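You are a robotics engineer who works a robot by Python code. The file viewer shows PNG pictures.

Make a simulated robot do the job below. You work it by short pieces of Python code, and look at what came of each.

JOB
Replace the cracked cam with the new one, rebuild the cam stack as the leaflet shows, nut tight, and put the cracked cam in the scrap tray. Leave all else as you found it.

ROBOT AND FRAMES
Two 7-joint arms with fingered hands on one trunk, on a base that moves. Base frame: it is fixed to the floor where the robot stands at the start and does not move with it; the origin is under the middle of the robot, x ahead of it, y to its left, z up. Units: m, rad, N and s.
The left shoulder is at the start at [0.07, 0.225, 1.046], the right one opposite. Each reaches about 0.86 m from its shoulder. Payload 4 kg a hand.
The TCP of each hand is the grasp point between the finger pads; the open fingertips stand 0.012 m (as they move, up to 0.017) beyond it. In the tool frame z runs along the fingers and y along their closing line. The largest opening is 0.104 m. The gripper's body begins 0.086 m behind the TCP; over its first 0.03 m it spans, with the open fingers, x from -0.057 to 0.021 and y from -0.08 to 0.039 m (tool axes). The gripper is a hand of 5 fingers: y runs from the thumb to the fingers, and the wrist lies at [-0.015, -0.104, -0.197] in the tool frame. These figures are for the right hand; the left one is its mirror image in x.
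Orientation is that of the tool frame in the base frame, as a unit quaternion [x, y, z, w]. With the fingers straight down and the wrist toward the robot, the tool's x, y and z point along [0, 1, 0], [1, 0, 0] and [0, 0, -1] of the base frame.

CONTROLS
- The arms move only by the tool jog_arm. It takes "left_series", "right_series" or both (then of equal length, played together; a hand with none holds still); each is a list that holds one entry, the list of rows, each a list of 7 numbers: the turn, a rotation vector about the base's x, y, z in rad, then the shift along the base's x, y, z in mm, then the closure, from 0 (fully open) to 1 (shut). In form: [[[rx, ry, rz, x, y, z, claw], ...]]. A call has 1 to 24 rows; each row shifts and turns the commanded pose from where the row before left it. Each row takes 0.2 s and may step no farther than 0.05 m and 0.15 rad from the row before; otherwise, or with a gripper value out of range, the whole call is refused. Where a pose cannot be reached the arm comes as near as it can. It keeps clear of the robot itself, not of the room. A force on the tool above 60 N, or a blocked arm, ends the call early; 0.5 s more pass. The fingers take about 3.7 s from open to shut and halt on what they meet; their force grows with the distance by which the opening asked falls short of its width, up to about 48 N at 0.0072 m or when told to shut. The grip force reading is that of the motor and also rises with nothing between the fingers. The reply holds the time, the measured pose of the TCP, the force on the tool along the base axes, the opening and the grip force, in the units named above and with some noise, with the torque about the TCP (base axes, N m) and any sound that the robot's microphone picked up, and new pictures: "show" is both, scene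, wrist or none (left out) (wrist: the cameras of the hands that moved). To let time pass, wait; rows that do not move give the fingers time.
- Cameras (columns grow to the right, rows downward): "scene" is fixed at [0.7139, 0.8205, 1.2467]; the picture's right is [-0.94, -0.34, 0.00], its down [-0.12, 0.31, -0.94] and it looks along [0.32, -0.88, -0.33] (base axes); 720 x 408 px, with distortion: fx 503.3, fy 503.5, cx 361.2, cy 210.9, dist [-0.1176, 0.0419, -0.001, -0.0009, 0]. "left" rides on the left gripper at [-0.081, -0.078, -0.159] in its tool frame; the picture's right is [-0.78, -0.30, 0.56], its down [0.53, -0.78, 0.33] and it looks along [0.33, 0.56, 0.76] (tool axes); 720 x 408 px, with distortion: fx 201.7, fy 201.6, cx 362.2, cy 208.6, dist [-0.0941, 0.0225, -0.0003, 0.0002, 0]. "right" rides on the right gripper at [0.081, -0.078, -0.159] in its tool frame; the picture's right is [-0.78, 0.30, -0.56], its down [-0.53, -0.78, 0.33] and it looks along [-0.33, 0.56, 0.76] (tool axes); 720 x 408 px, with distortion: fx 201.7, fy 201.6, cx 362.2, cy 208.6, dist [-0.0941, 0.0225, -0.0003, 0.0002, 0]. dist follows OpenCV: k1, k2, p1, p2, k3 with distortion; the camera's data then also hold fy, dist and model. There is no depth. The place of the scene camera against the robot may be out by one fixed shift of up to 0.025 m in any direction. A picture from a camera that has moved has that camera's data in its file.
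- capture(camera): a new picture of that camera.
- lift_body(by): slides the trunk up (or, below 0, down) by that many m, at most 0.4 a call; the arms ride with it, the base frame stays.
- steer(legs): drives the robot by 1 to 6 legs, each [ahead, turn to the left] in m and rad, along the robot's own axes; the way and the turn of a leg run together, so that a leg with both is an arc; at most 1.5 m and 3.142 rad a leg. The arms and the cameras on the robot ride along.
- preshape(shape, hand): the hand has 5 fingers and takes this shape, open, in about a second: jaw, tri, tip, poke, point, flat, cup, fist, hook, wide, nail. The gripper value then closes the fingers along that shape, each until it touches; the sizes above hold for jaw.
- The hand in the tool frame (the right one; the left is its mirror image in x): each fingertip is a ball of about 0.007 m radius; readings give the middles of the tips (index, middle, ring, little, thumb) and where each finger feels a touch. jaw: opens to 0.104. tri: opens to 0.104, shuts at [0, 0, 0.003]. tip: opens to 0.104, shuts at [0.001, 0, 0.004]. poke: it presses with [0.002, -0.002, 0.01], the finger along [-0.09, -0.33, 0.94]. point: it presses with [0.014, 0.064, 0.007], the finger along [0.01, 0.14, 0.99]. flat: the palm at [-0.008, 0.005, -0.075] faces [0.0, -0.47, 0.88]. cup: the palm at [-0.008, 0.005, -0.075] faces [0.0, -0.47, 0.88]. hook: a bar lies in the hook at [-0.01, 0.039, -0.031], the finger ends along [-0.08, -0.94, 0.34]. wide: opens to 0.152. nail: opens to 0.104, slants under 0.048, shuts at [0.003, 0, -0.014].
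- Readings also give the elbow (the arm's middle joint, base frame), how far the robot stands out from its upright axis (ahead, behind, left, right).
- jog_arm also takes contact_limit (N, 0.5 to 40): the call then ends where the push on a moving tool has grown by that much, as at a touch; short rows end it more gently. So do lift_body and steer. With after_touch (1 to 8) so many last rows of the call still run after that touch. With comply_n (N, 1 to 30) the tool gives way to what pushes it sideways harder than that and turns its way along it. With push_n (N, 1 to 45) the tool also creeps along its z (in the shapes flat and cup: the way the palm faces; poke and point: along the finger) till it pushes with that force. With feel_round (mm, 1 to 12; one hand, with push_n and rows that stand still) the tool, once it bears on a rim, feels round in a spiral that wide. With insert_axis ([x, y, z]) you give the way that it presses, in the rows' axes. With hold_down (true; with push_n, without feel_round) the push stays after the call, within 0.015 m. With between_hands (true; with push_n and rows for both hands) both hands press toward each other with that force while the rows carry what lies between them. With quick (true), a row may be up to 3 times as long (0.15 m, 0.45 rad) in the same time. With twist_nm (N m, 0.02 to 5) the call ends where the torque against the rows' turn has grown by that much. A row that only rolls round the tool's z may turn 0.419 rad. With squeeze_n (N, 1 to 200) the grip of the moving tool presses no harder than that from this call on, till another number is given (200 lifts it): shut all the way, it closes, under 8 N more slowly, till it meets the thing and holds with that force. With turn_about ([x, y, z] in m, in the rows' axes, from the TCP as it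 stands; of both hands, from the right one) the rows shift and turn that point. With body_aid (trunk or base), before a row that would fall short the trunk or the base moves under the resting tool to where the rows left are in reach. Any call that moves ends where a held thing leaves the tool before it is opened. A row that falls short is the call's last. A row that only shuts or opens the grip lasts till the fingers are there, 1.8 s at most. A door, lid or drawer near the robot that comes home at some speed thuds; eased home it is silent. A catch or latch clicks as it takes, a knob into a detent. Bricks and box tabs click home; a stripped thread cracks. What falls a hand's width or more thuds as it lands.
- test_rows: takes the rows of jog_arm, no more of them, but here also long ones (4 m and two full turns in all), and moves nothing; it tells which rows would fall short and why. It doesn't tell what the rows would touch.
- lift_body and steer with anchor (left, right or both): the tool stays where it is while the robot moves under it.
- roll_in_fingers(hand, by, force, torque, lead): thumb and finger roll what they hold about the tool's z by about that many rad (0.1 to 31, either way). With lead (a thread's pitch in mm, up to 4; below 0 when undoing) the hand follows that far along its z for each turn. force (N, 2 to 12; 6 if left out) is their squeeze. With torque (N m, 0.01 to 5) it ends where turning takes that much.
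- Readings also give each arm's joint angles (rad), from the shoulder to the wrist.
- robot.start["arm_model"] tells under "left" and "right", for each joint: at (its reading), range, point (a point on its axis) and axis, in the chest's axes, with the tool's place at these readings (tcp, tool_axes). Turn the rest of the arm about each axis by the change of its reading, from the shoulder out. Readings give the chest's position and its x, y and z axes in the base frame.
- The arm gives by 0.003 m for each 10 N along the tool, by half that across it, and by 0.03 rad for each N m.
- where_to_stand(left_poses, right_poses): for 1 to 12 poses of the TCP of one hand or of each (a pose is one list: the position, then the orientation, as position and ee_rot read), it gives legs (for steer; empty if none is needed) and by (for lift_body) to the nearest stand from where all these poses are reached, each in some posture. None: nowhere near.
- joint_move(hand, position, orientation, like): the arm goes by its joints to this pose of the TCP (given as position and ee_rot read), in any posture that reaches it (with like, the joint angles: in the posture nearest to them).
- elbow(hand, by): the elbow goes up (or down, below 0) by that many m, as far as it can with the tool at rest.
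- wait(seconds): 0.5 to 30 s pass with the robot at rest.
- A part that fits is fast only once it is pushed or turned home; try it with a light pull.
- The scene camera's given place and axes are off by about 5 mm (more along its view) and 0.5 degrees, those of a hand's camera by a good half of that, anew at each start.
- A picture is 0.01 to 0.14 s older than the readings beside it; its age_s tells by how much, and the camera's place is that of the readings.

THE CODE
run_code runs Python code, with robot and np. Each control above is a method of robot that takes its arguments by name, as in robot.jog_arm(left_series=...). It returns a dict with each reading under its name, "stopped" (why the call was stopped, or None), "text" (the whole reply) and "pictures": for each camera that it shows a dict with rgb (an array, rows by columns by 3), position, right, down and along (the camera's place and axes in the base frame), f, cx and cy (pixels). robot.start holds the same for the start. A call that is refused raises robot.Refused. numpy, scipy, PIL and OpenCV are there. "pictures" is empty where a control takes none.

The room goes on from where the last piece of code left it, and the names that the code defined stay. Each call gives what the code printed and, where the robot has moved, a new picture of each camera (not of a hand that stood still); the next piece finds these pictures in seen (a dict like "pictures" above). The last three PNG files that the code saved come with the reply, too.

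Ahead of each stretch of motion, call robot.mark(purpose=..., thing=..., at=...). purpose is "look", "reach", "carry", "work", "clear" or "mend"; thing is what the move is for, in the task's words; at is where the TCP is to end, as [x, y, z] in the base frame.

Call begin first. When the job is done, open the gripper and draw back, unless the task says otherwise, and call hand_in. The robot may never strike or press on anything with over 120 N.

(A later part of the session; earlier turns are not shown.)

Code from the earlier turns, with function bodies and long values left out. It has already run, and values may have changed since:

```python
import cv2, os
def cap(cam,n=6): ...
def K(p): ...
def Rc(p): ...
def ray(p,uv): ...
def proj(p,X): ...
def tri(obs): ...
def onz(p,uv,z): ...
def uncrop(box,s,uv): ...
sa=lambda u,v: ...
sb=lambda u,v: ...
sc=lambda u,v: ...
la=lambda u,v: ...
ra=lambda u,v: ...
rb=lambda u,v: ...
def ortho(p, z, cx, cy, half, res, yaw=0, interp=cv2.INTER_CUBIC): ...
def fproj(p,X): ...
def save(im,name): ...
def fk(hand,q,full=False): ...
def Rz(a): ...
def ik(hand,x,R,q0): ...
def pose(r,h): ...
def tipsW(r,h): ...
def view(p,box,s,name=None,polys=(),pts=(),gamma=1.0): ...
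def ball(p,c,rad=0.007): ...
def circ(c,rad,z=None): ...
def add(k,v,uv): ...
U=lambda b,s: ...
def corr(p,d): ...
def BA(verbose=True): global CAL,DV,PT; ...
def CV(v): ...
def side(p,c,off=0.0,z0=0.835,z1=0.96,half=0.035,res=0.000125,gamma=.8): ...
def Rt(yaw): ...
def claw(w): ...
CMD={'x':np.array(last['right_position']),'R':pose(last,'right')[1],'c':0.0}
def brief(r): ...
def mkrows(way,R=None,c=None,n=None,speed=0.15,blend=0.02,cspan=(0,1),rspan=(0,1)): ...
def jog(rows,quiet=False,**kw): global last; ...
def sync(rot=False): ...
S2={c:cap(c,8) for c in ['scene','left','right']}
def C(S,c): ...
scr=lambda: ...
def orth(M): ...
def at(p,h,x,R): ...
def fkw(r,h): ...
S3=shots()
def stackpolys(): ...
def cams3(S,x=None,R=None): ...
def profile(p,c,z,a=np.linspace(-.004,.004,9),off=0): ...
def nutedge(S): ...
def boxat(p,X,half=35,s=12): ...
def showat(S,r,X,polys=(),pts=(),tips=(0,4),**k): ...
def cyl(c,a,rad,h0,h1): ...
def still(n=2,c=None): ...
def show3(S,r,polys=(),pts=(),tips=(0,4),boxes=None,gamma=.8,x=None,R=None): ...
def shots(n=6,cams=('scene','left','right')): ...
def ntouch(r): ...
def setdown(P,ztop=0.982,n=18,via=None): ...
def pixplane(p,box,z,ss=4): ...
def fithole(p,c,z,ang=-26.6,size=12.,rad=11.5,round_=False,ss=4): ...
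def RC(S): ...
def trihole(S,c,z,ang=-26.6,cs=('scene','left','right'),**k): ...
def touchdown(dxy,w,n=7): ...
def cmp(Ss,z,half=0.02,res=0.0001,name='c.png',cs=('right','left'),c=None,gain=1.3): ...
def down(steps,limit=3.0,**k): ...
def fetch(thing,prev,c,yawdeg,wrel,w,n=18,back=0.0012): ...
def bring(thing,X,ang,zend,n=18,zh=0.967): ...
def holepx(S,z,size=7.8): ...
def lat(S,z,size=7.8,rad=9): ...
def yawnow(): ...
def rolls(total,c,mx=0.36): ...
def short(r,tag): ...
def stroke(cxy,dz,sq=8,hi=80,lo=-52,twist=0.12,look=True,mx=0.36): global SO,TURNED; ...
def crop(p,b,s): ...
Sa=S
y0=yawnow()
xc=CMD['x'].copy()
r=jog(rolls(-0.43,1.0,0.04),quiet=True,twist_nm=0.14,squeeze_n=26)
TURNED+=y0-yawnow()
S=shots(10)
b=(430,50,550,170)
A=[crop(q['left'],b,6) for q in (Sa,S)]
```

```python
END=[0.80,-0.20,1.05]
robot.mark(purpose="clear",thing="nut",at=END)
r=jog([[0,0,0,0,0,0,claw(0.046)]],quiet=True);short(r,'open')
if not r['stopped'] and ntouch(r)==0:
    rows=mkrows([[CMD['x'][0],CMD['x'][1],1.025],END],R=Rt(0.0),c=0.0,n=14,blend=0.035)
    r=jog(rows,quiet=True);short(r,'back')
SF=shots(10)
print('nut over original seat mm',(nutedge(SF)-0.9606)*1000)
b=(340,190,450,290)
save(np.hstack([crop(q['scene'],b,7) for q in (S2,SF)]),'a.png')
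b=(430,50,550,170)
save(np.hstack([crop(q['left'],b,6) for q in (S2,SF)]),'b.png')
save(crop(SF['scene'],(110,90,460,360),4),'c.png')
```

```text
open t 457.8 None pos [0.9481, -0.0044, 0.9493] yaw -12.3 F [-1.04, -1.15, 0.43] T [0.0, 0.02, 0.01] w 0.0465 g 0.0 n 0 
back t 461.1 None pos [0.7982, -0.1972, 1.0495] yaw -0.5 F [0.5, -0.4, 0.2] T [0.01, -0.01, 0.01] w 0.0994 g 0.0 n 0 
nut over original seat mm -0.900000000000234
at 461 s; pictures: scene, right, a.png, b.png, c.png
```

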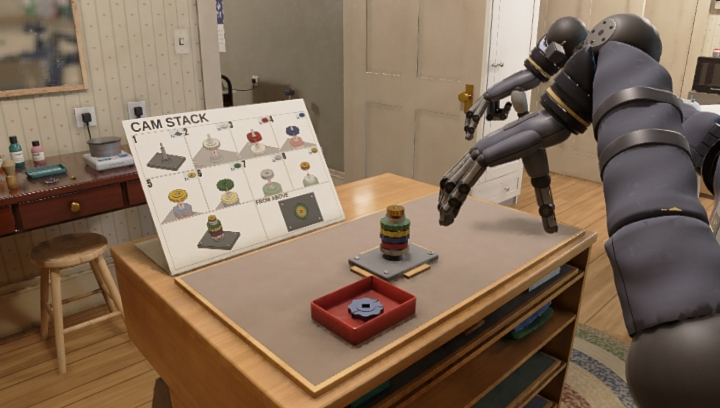

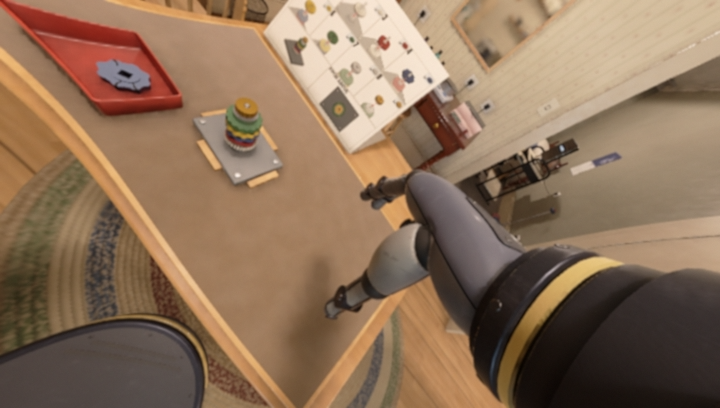

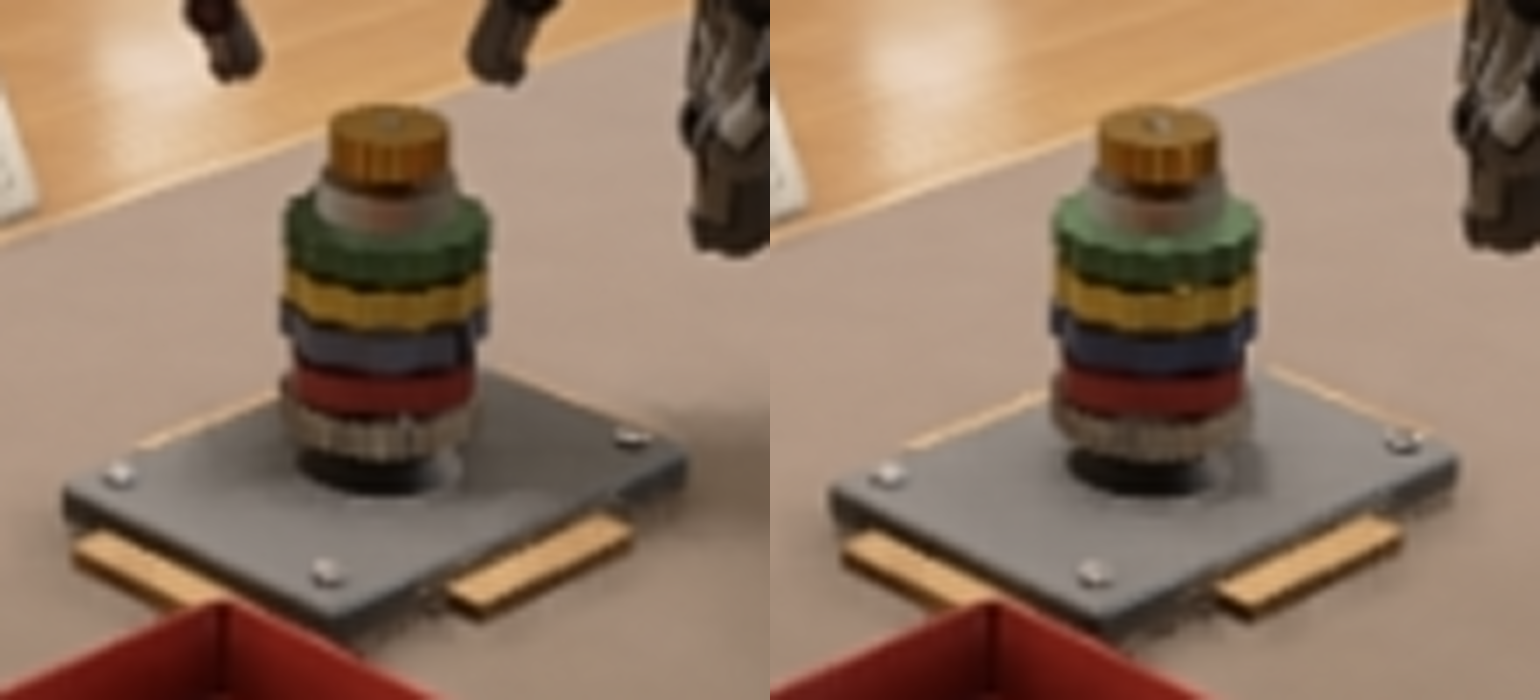

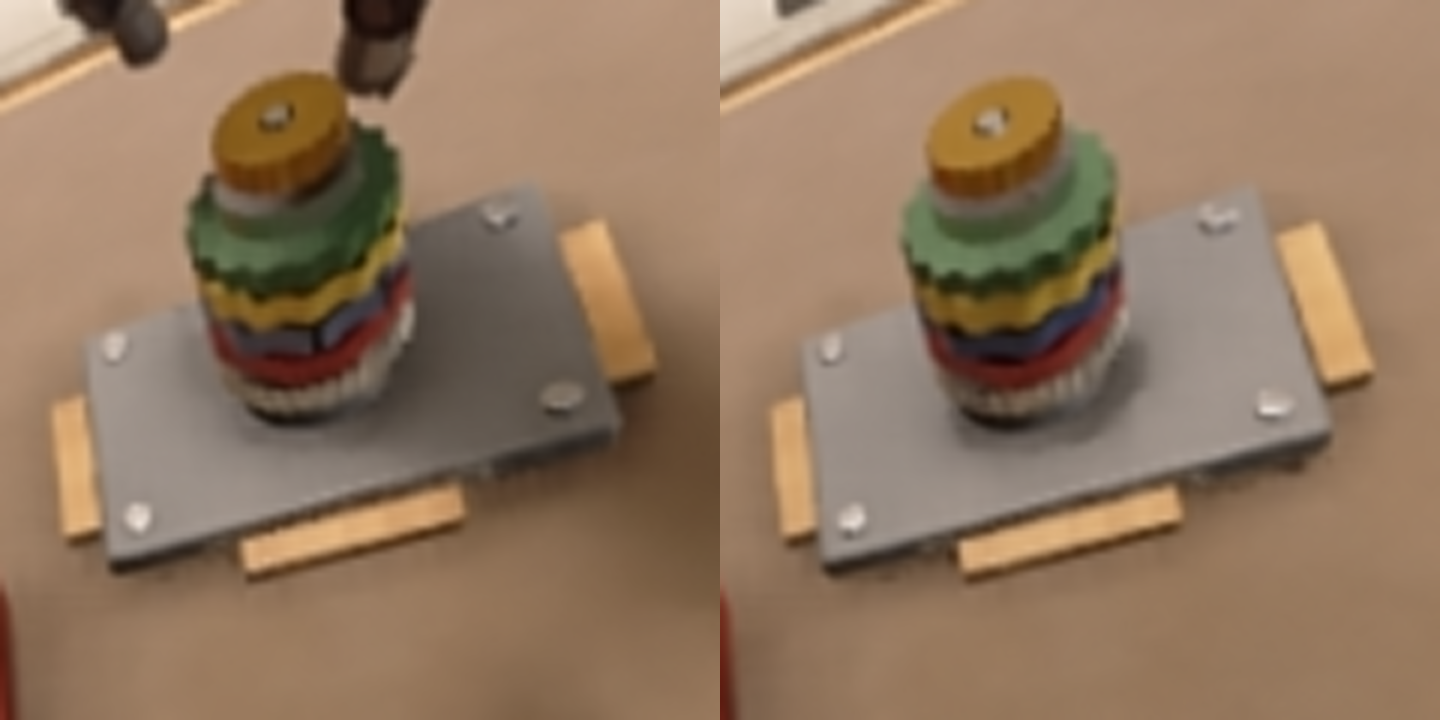

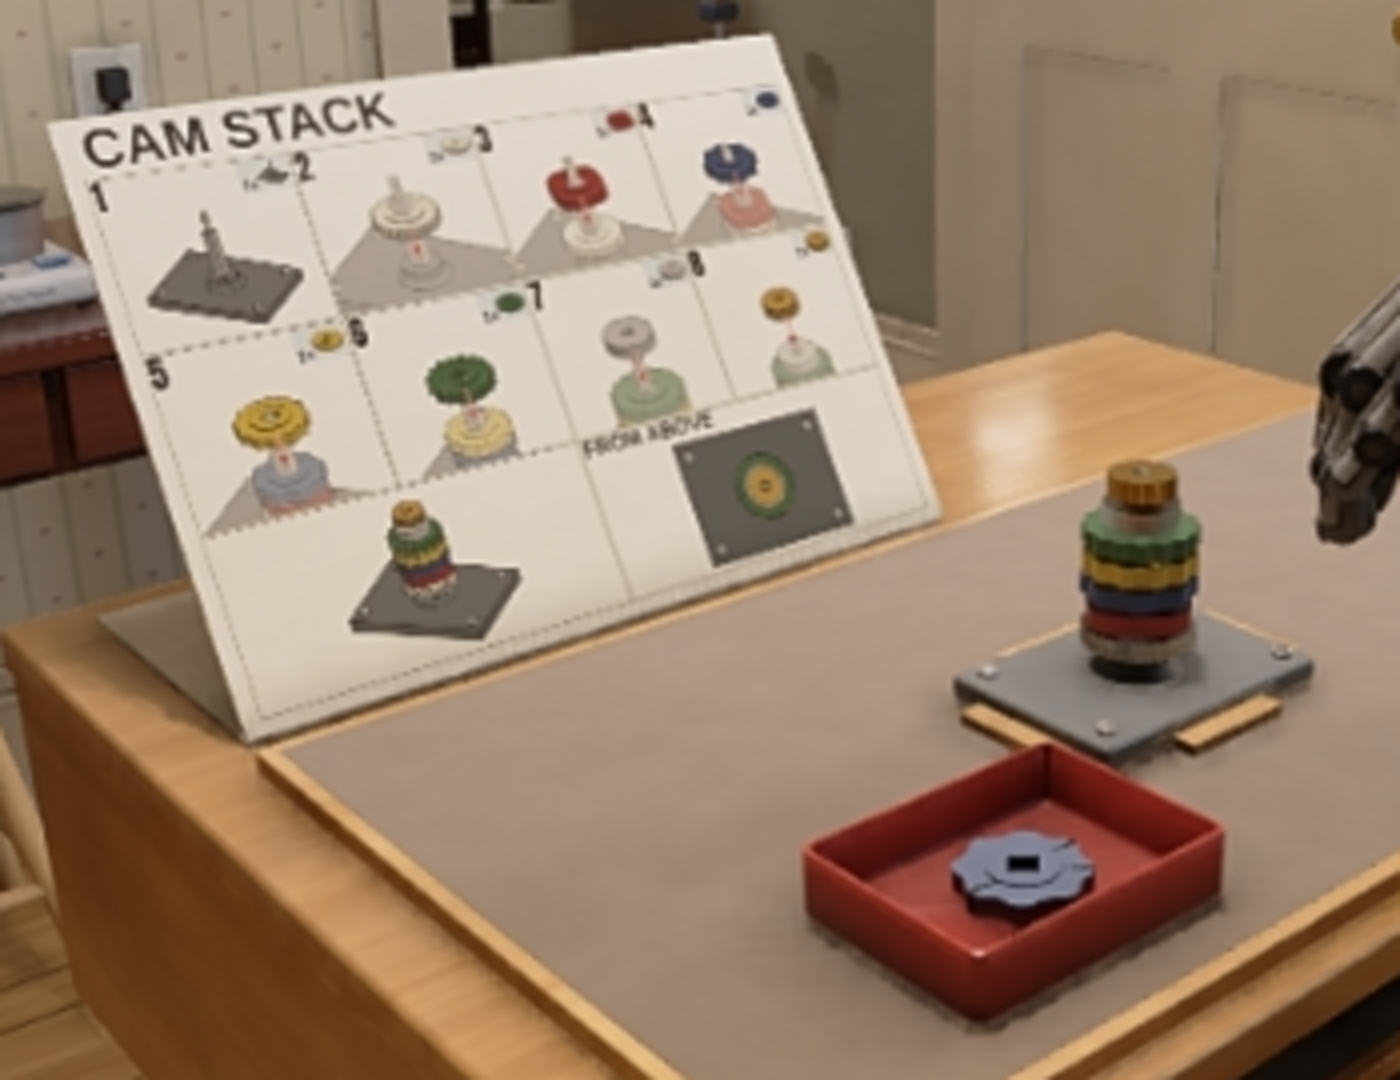

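Request:
hand_in()

```text
Handed in.
```

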